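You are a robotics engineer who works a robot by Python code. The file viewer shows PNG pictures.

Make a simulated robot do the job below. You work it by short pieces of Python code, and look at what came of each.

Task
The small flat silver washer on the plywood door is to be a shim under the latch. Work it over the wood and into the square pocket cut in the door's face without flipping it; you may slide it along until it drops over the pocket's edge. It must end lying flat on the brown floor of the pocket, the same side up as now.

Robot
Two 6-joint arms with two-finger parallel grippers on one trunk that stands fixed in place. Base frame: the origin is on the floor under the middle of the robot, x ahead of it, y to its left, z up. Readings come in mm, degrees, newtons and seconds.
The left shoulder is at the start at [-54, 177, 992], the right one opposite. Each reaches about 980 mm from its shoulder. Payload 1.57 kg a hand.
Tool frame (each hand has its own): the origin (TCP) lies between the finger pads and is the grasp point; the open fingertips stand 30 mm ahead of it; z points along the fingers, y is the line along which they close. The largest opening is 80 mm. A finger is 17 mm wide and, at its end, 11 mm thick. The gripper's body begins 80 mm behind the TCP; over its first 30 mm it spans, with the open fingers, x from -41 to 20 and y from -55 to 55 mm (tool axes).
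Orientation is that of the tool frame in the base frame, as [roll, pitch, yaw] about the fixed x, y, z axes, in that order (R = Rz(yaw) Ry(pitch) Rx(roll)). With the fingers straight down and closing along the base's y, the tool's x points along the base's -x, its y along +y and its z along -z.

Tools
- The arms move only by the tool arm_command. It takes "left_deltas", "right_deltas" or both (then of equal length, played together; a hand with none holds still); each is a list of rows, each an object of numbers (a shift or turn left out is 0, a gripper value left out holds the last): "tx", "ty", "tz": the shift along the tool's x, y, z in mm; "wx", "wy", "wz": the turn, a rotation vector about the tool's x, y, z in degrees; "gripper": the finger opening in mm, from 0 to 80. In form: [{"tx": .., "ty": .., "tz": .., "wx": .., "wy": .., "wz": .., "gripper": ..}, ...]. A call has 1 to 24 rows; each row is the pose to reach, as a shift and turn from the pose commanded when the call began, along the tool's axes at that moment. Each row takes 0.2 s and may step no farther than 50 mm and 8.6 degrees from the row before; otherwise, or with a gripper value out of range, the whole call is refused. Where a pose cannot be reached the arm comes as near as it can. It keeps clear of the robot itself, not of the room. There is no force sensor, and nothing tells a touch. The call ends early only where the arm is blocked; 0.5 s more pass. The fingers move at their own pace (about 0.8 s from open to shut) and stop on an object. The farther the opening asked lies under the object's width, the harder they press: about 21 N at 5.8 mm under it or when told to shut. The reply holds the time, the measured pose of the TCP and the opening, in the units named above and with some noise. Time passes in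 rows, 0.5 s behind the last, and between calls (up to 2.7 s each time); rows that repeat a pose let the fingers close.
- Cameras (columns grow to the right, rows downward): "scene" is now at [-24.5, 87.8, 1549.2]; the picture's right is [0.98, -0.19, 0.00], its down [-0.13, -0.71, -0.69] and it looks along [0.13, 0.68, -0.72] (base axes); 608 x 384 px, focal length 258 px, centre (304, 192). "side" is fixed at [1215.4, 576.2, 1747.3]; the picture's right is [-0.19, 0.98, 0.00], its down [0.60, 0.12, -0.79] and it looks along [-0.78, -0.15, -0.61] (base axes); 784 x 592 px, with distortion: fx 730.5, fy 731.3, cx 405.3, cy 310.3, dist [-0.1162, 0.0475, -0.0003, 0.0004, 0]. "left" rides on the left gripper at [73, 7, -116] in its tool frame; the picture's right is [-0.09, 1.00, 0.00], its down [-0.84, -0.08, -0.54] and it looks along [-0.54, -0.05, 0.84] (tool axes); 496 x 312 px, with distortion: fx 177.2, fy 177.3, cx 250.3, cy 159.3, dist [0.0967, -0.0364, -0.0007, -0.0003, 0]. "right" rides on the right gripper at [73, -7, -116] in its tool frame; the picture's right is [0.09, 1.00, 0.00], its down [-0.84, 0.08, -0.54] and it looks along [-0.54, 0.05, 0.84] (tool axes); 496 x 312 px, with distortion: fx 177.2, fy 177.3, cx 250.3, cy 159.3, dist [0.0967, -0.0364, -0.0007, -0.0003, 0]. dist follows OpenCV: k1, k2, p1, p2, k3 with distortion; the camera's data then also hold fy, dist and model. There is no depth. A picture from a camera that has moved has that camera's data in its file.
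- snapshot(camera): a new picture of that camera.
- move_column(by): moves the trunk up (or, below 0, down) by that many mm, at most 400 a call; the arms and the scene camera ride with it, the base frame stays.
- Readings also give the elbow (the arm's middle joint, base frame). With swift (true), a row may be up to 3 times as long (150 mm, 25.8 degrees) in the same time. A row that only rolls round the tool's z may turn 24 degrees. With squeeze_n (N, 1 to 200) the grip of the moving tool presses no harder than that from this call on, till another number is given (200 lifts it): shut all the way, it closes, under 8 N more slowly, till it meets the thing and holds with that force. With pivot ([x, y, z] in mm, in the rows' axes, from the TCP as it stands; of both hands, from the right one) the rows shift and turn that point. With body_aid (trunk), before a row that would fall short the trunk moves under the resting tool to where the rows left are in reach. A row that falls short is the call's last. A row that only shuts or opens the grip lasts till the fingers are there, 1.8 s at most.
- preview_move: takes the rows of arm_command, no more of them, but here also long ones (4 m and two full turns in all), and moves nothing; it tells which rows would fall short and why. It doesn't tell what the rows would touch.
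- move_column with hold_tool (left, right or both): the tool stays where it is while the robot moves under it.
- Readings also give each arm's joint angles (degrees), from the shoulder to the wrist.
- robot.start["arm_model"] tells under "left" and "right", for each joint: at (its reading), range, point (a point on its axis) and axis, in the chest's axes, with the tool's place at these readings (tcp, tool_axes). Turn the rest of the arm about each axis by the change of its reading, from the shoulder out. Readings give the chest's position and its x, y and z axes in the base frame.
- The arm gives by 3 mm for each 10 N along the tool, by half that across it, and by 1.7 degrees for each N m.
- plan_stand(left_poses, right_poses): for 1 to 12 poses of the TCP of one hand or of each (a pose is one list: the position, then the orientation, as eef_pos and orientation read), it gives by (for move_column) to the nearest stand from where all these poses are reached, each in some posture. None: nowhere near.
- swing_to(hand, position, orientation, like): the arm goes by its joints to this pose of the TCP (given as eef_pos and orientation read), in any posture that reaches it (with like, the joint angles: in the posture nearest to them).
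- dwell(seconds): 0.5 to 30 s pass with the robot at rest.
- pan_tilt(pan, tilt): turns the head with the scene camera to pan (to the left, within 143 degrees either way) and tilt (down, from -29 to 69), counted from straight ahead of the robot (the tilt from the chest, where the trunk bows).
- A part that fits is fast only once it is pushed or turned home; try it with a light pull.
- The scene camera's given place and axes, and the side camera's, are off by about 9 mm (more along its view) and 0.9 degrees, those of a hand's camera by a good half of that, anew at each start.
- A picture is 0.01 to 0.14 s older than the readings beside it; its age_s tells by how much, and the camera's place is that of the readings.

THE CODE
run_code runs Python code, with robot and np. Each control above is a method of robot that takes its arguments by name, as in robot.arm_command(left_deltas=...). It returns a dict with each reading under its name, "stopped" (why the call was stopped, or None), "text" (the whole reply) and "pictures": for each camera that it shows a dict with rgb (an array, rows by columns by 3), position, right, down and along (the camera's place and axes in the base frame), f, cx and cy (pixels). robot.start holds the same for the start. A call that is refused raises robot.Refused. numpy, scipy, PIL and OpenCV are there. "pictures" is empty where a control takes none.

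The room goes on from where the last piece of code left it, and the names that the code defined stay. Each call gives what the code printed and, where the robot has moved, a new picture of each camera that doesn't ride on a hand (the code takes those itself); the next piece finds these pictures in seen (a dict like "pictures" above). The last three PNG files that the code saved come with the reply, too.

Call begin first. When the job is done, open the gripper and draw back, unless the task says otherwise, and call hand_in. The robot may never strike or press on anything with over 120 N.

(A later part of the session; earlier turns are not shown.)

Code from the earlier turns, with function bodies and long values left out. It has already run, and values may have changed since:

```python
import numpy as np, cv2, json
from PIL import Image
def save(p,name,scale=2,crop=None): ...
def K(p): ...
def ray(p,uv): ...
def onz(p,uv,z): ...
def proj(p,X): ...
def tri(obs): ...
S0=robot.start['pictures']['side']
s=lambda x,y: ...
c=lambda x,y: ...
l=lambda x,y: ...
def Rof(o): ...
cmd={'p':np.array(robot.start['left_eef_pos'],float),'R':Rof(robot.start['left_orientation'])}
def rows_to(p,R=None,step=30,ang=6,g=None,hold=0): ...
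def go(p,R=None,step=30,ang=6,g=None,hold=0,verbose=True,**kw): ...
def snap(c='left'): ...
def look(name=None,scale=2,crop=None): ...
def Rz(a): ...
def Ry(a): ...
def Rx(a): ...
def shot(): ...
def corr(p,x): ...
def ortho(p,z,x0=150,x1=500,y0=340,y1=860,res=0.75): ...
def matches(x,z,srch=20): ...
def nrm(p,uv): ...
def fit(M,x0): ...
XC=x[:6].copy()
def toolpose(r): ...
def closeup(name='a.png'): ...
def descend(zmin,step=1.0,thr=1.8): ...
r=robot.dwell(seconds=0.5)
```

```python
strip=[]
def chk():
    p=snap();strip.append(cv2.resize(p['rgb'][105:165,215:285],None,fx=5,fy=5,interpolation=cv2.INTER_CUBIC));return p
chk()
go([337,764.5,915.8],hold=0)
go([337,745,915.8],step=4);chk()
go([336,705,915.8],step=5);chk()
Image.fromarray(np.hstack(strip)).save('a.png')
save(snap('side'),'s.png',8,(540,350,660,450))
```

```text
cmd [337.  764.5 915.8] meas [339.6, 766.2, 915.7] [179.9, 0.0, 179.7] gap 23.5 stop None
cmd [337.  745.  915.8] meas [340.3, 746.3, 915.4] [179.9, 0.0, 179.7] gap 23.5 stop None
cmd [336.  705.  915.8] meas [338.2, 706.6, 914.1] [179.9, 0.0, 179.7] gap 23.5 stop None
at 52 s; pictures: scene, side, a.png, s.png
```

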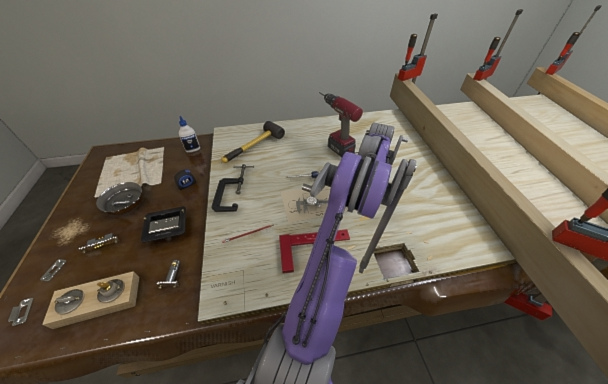

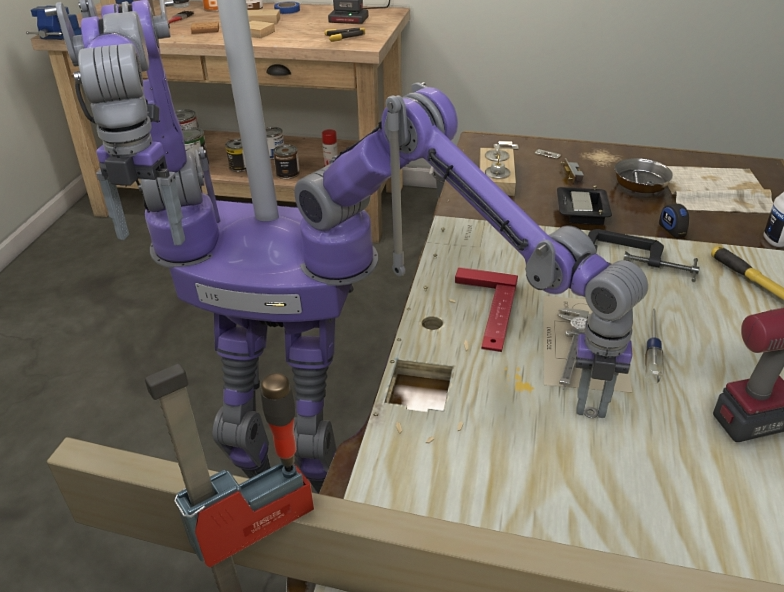

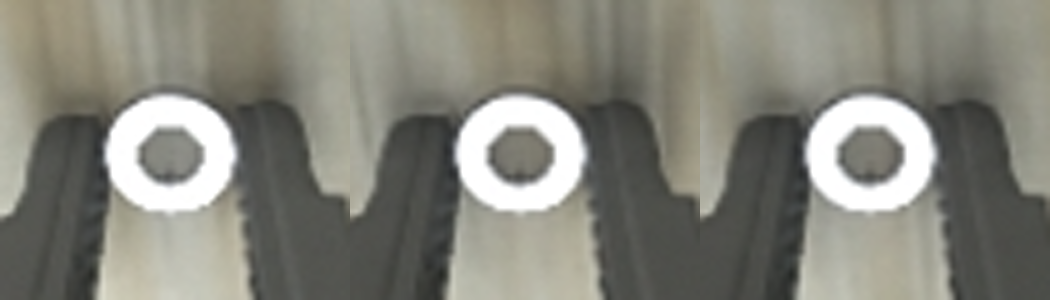

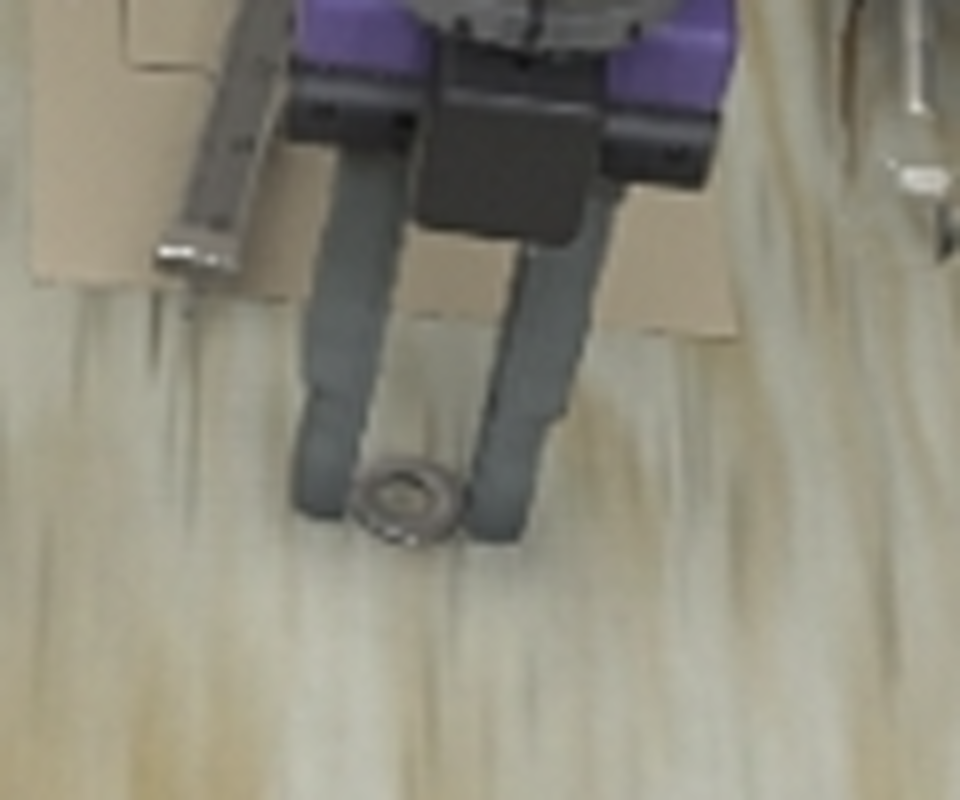

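```python
strip=[]
for P in ([335,640,915.8],[333,570,915.8],[325,505,915.8]):
    r=go(P,step=6);p=chk()
    if abs(r['left_finger_gap']-23.5)>1 or r['stopped']: break
Image.fromarray(np.hstack(strip)).save('a.png')
save(p,'b.png',2)
save(snap('side'),'s.png',6,(380,320,540,450))
```

```text
cmd [335.  640.  915.8] meas [336.5, 640.5, 917.6] [179.8, 0.0, 179.7] gap 23.5 stop None
cmd [333.  570.  915.8] meas [335.7, 570.0, 915.2] [179.8, 0.0, 179.7] gap 23.5 stop None
cmd [325.  505.  915.8] meas [326.0, 506.4, 916.2] [179.8, 0.0, 179.8] gap 23.5 stop None
at 60 s; pictures: scene, side, a.png, b.png, s.png
```

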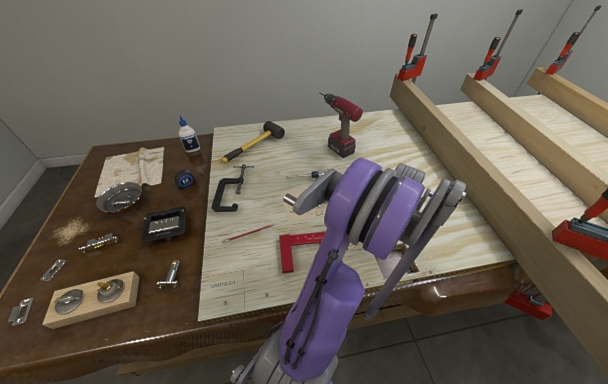

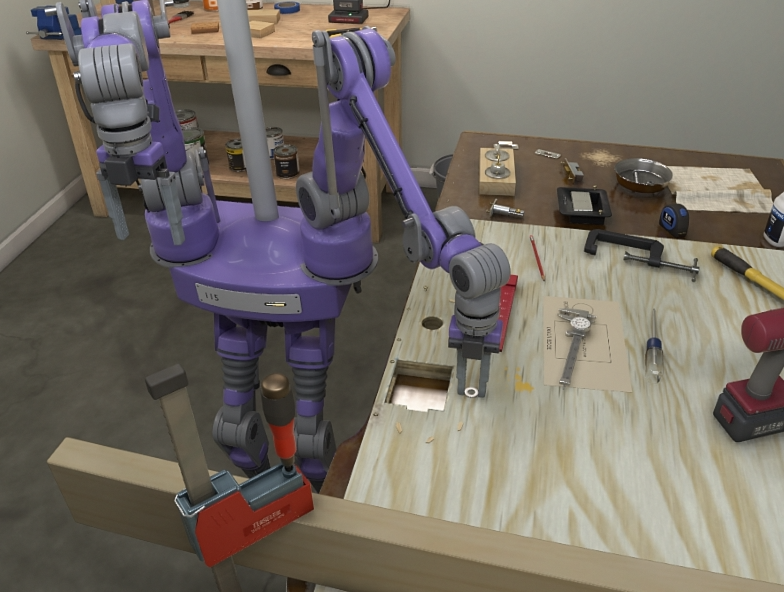

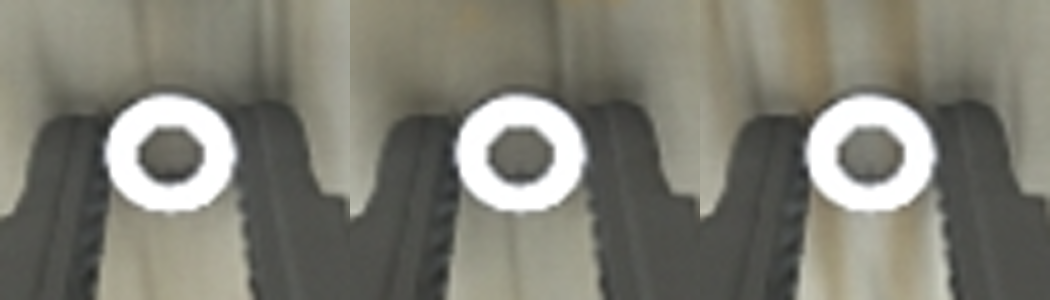

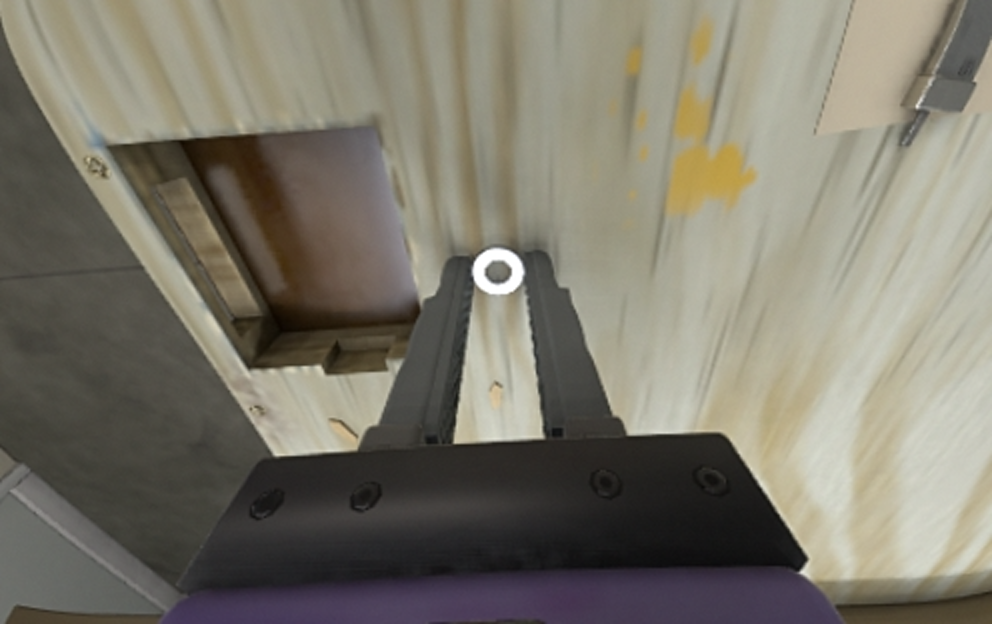

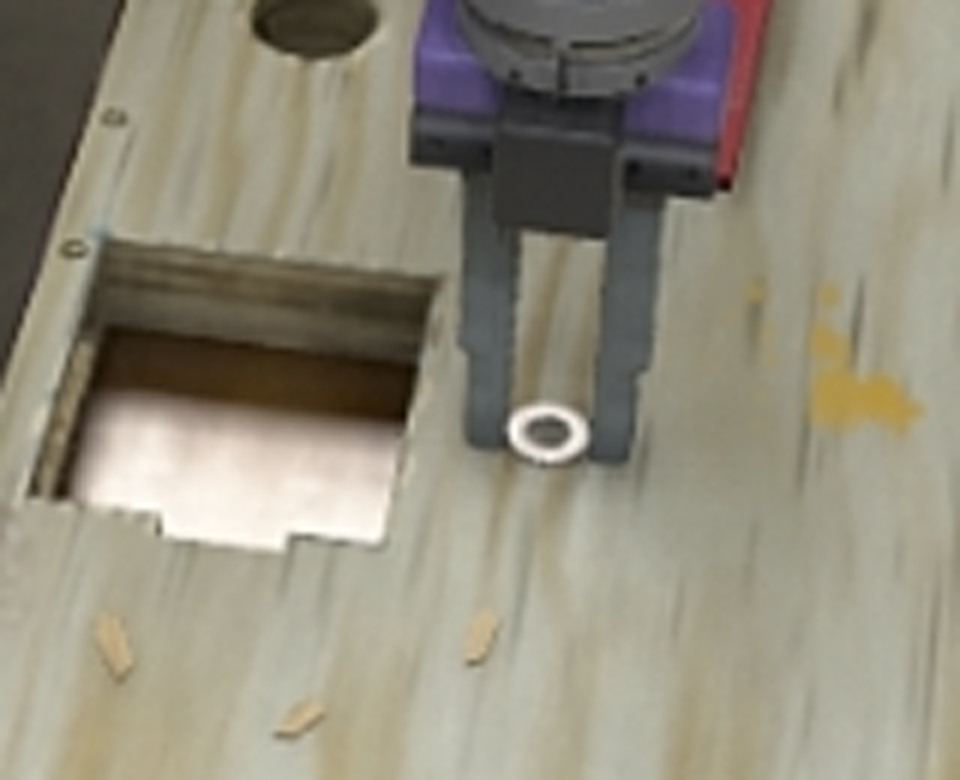

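```python
q=corr(p,XC)
top=onz(q,l(250,367),888.3);print(top)
for z in (865,860,858,855,850): print(z,onz(q,l(283,333),z).round(1))
a=onz(S0,(380+(438+.5)/6-.5,320+(278+.5)/6-.5),894);print(a)
for z in (870,864,860,855): print(z,onz(S0,(380+(417+.5)/6-.5,320+(365+.5)/6-.5),z).round(1))
rows,_,_=rows_to([319,418,880],step=10);print(robot.preview_move(left_deltas=rows)['text'])
r=go([319,418,916.5],step=6,hold=1);p=chk()
save(p,'b.png',2)
save(snap('side'),'s.png',6,(350,320,510,450))
```

```text
[371.23930591 368.93403058 888.3       ]
865 [366.1 376.4 865. ]
860 [369.4 372.5 860. ]
858 [370.6 370.9 858. ]
855 [372.6 368.6 855. ]
850 [375.8 364.6 850. ]
[262.86180002 471.83217221 894.        ]
870 [275.1 468.4 870. ]
864 [268.6 467.6 864. ]
860 [264.3 467.1 860. ]
855 [259.  466.5 855. ]
every row is in reach
cmd [319.  418.  916.5] meas [320.8, 417.2, 915.5] [179.8, 0.0, 179.7] gap 23.5 stop None
at 63 s; pictures: scene, side, b.png, s.png
```

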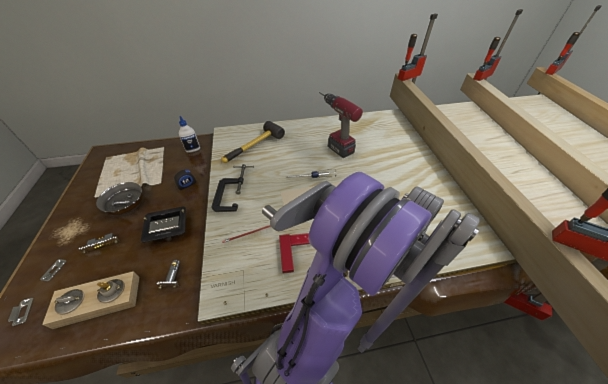

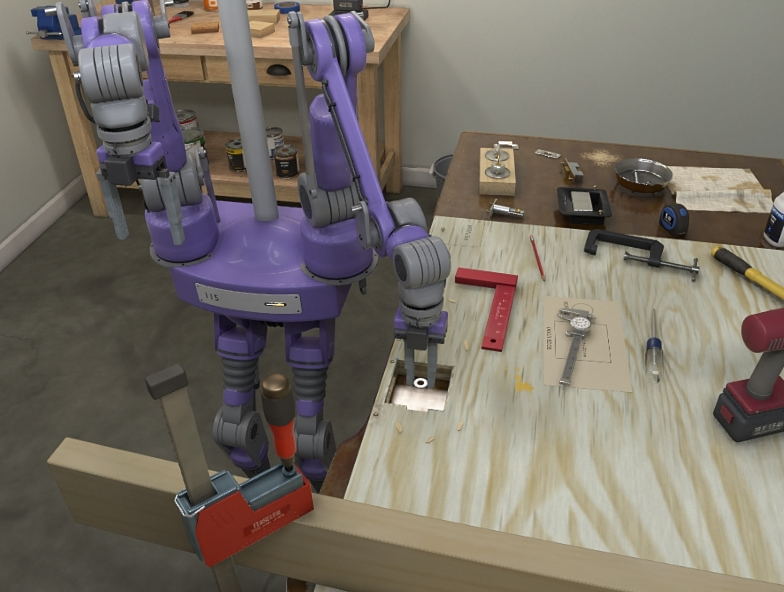

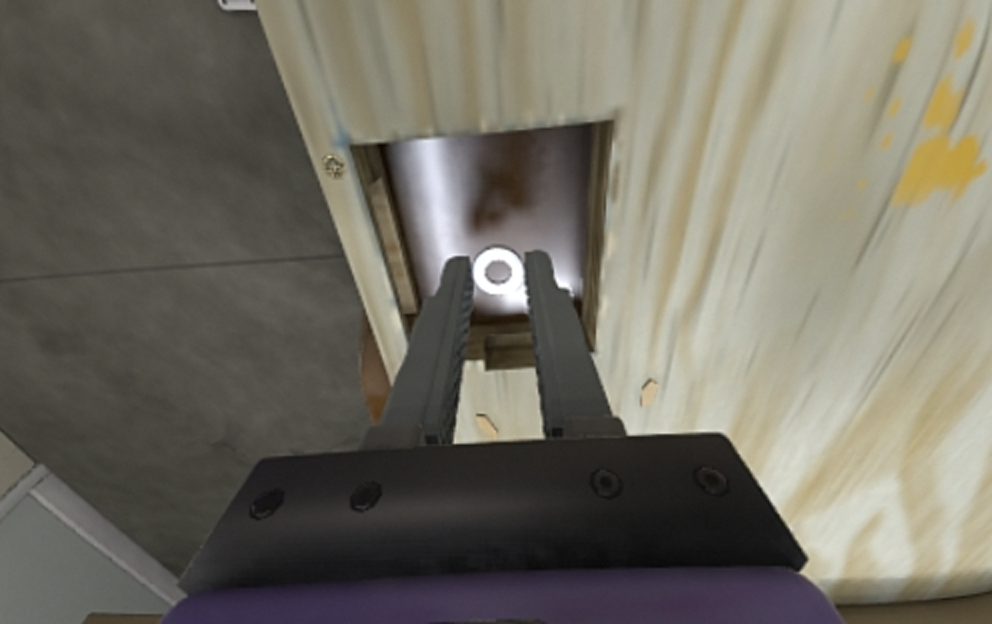

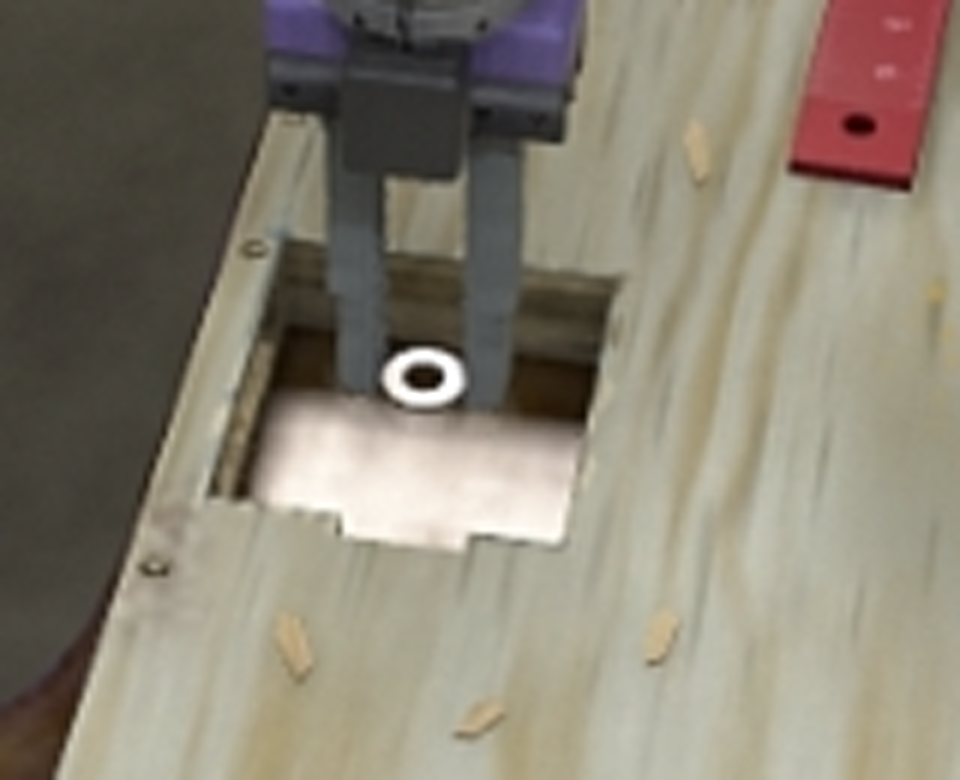

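```python
go([319,418,888],step=4,hold=1)
r=descend(875,1.0,1.7)
p=closeup()
save(snap('side'),'s.png',8,(370,330,480,430))
```

```text
cmd [319. 418. 888.] meas [321.0, 418.4, 887.8] [179.9, 0.0, 179.7] gap 23.5 stop None
887.0 [320.5, 419.9, 886.5] [179.9, 0.0, 179.7] -0.5 23.5
886.0 [320.4, 418.3, 885.7] [179.9, 0.0, 179.7] -0.3 23.5
885.0 [320.5, 418.3, 885.7] [179.9, 0.0, 179.7] 0.7 23.5
884.0 [320.9, 418.0, 883.2] [179.9, 0.0, 179.7] -0.8 23.5
883.0 [320.5, 418.9, 882.7] [179.9, 0.0, 179.7] -0.3 23.5
882.0 [320.5, 418.8, 880.6] [179.9, 0.0, 179.7] -1.4 23.5
881.0 [318.9, 417.4, 880.9] [179.9, 0.0, 179.7] -0.1 23.5
880.0 [319.8, 418.4, 879.7] [179.9, 0.0, 179.7] -0.3 23.5
879.0 [319.8, 418.4, 879.7] [179.9, 0.0, 179.7] 0.7 23.5
878.0 [319.8, 418.3, 879.7] [179.9, 0.0, 179.7] 1.7 23.5
at 70 s; pictures: scene, side, a.png, s.png
```

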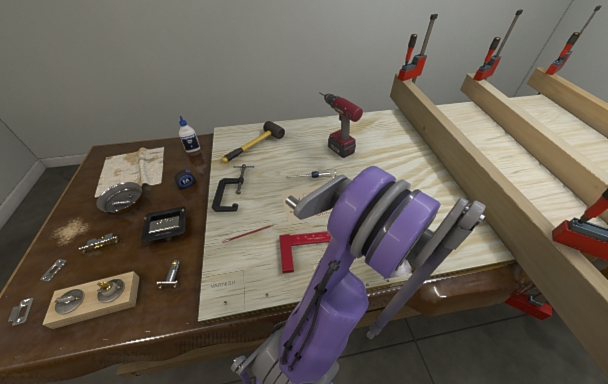

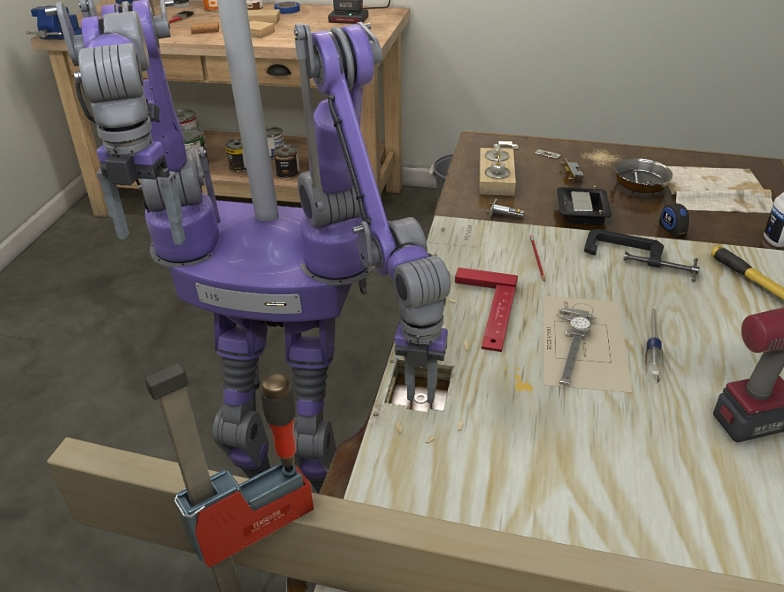

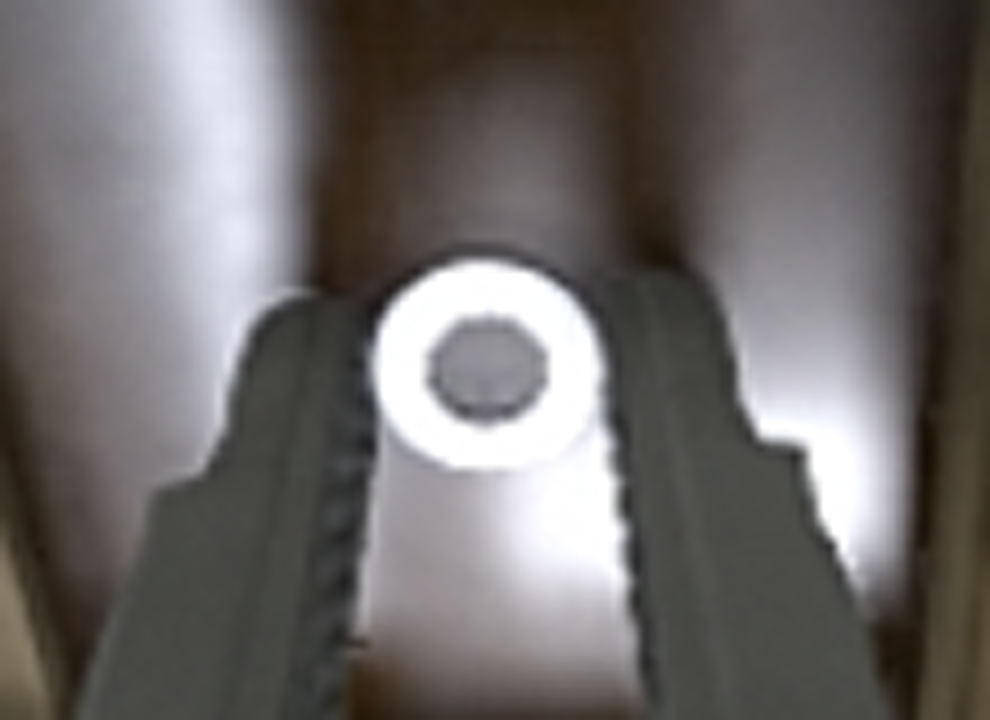

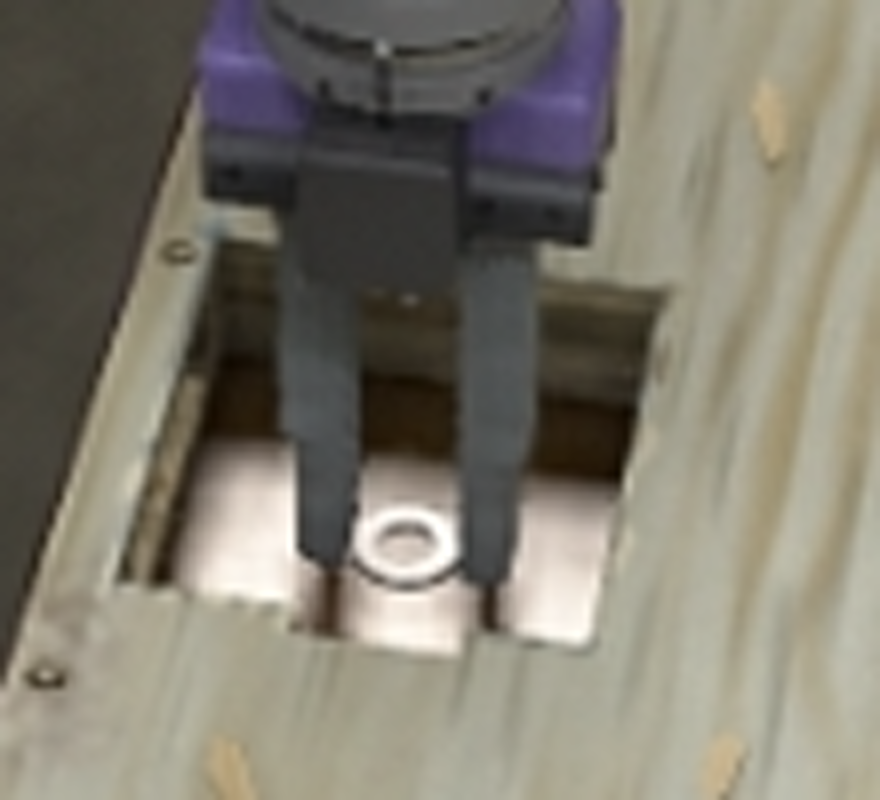

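```python
strip=[]
go([319,418,879.3],hold=0)
go(cmd['p'],g=28,hold=2);chk()
go(cmd['p'],g=38,hold=2);chk()
go([319,418,895],step=4);chk()
go([319,418,945],step=10,hold=1);p=chk()
Image.fromarray(np.hstack(strip)).save('a.png')
save(p,'b.png',6,(180,50,320,190))
save(snap('side'),'s.png',8,(370,330,480,430))
```

```text
cmd [319.  418.  879.3] meas [319.8, 418.3, 879.7] [179.9, -0.1, 179.7] gap 23.5 stop None
cmd [319.  418.  879.3] meas [319.3, 418.6, 880.0] [179.8, -0.1, 179.8] gap 27.5 stop None
cmd [319.  418.  879.3] meas [319.6, 418.8, 880.0] [179.8, -0.1, 179.8] gap 36.4 stop None
cmd [319. 418. 895.] meas [320.1, 418.5, 894.1] [179.8, -0.1, 179.8] gap 37.6 stop None
cmd [319. 418. 945.] meas [322.2, 416.6, 944.9] [179.8, -0.1, 179.8] gap 37.6 stop None
at 75 s; pictures: scene, side, a.png, b.png, s.png
```

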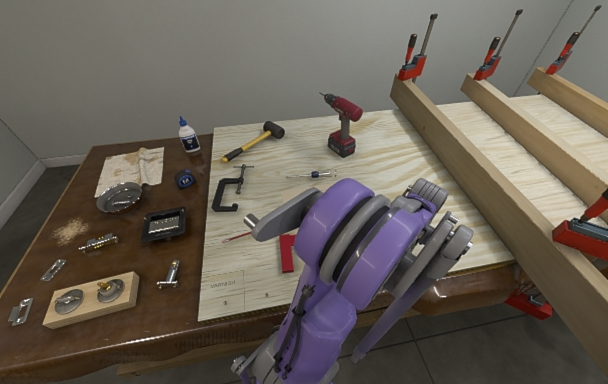

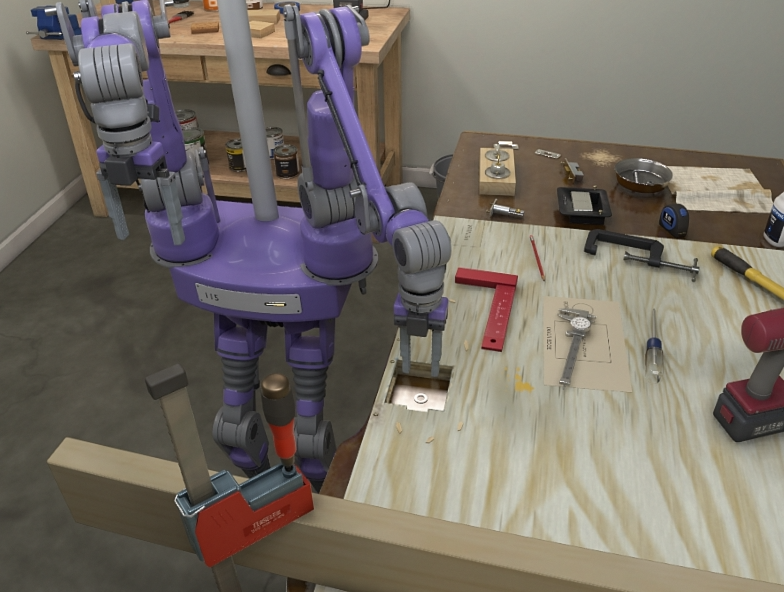

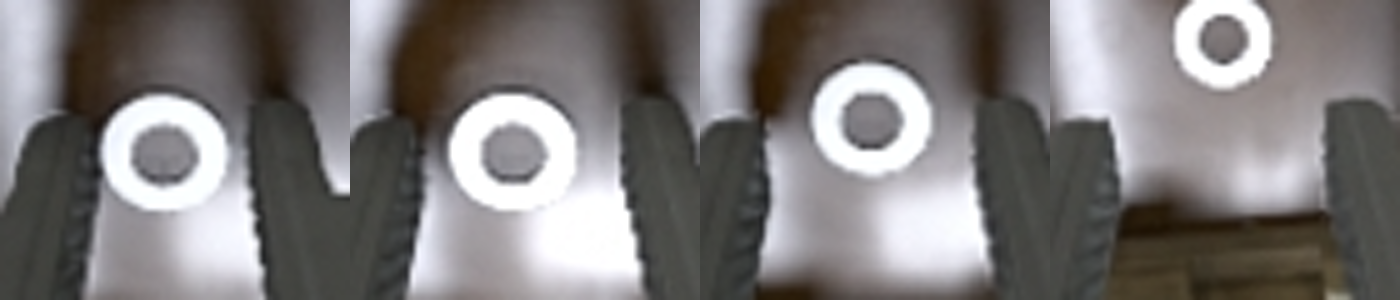

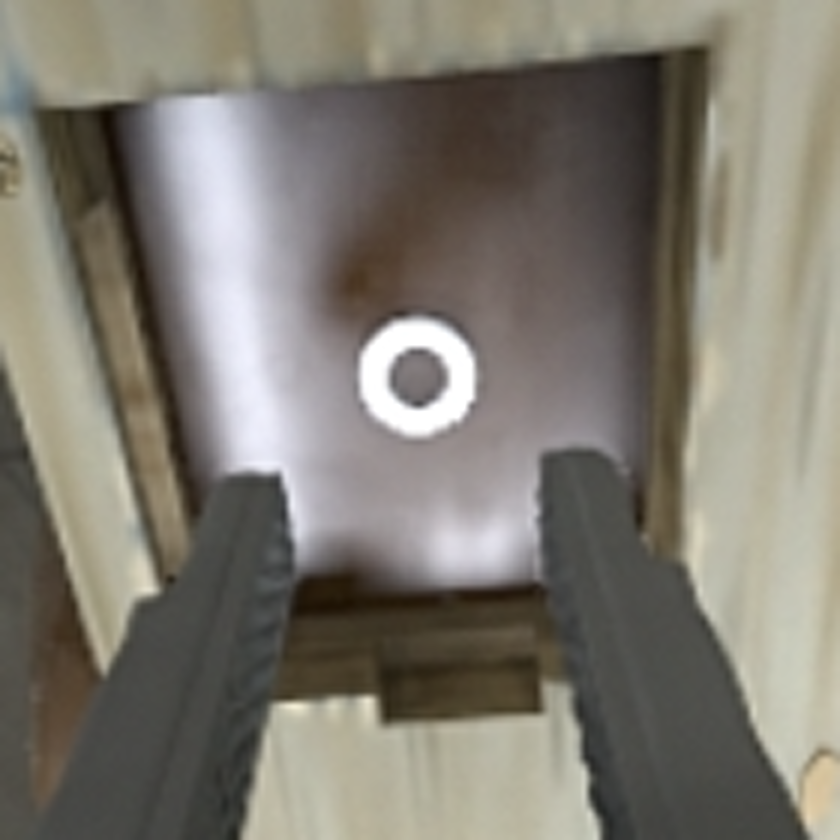

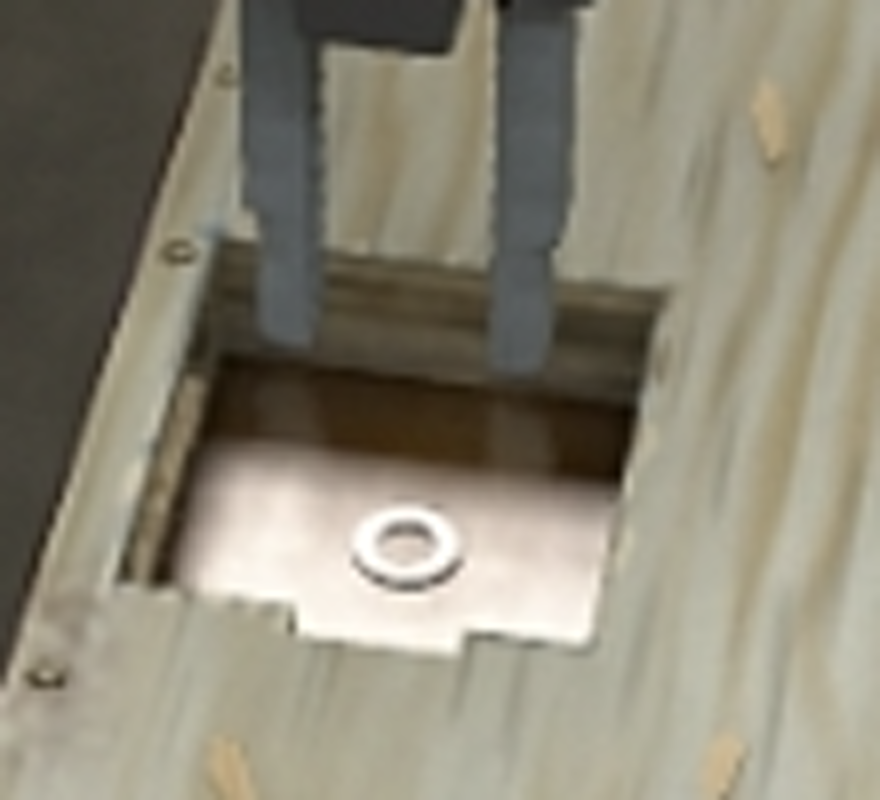

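```python
go([319,430,1060],step=25,g=80,squeeze_n=200)
go([200,490,1140],step=30,hold=1)
robot.dwell(seconds=2)
ps=snap('side')
d=np.abs(cv2.GaussianBlur(ps['rgb'],(0,0),1).astype(int)-cv2.GaussianBlur(S0['rgb'],(0,0),1).astype(int)).max(2)
Image.fromarray(np.clip(d*3,0,255).astype(np.uint8)).save('a.png')
save(ps,'s.png',8,(370,330,480,430))
```

```text
cmd [ 319.  430. 1060.] meas [321.4, 428.4, 1059.2] [179.8, -0.1, 179.7] gap 80.2 stop None
cmd [ 200.  490. 1140.] meas [202.2, 490.9, 1137.8] [179.8, -0.1, 179.7] gap 80.2 stop None
at 81 s; pictures: scene, side, a.png, s.png
```

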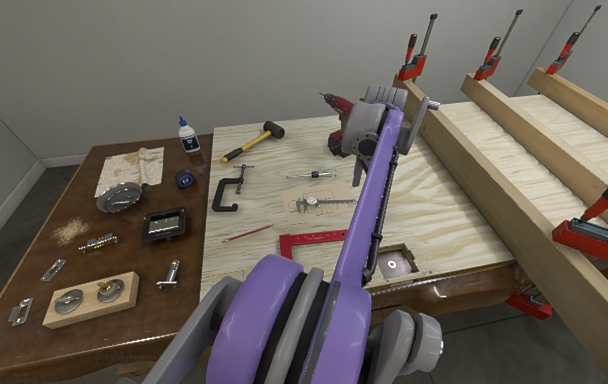

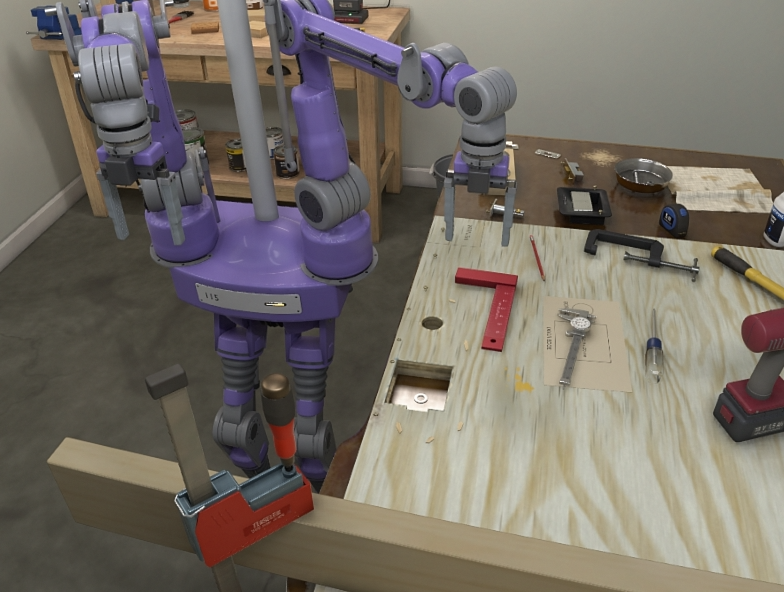

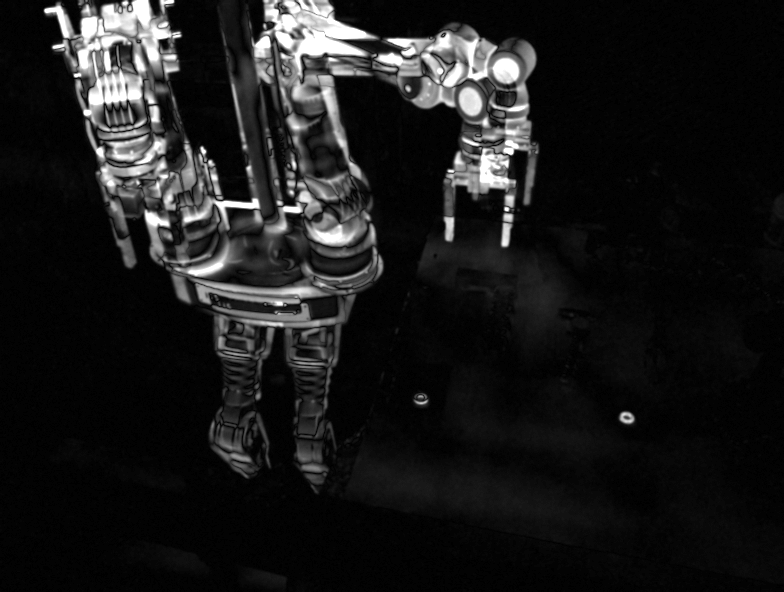

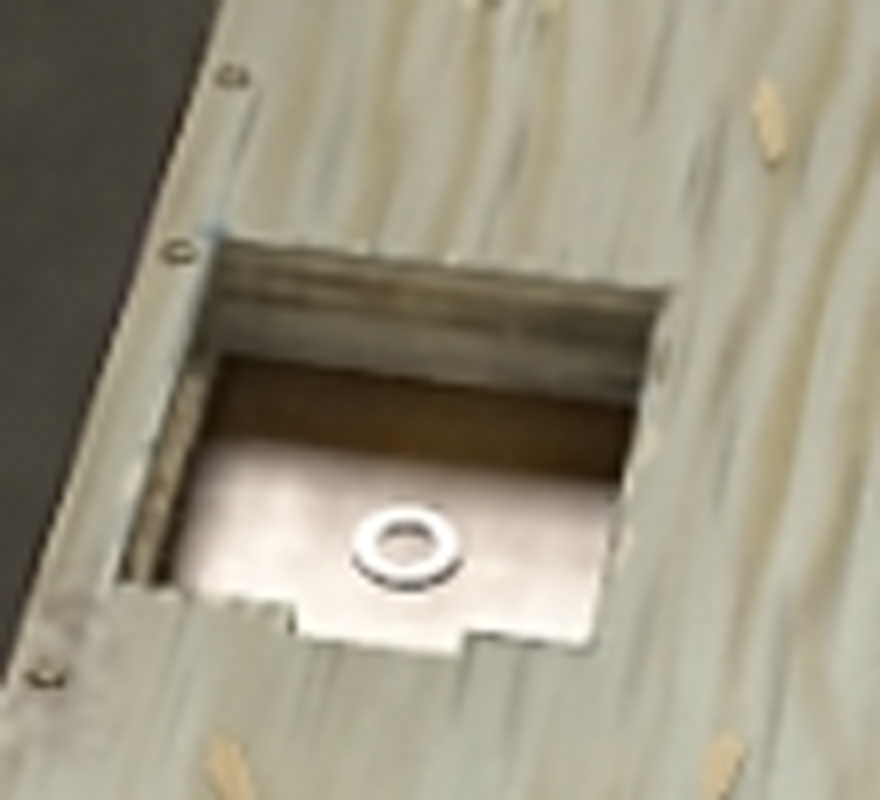

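Request:
hand_in()

```text
Handed in.
```

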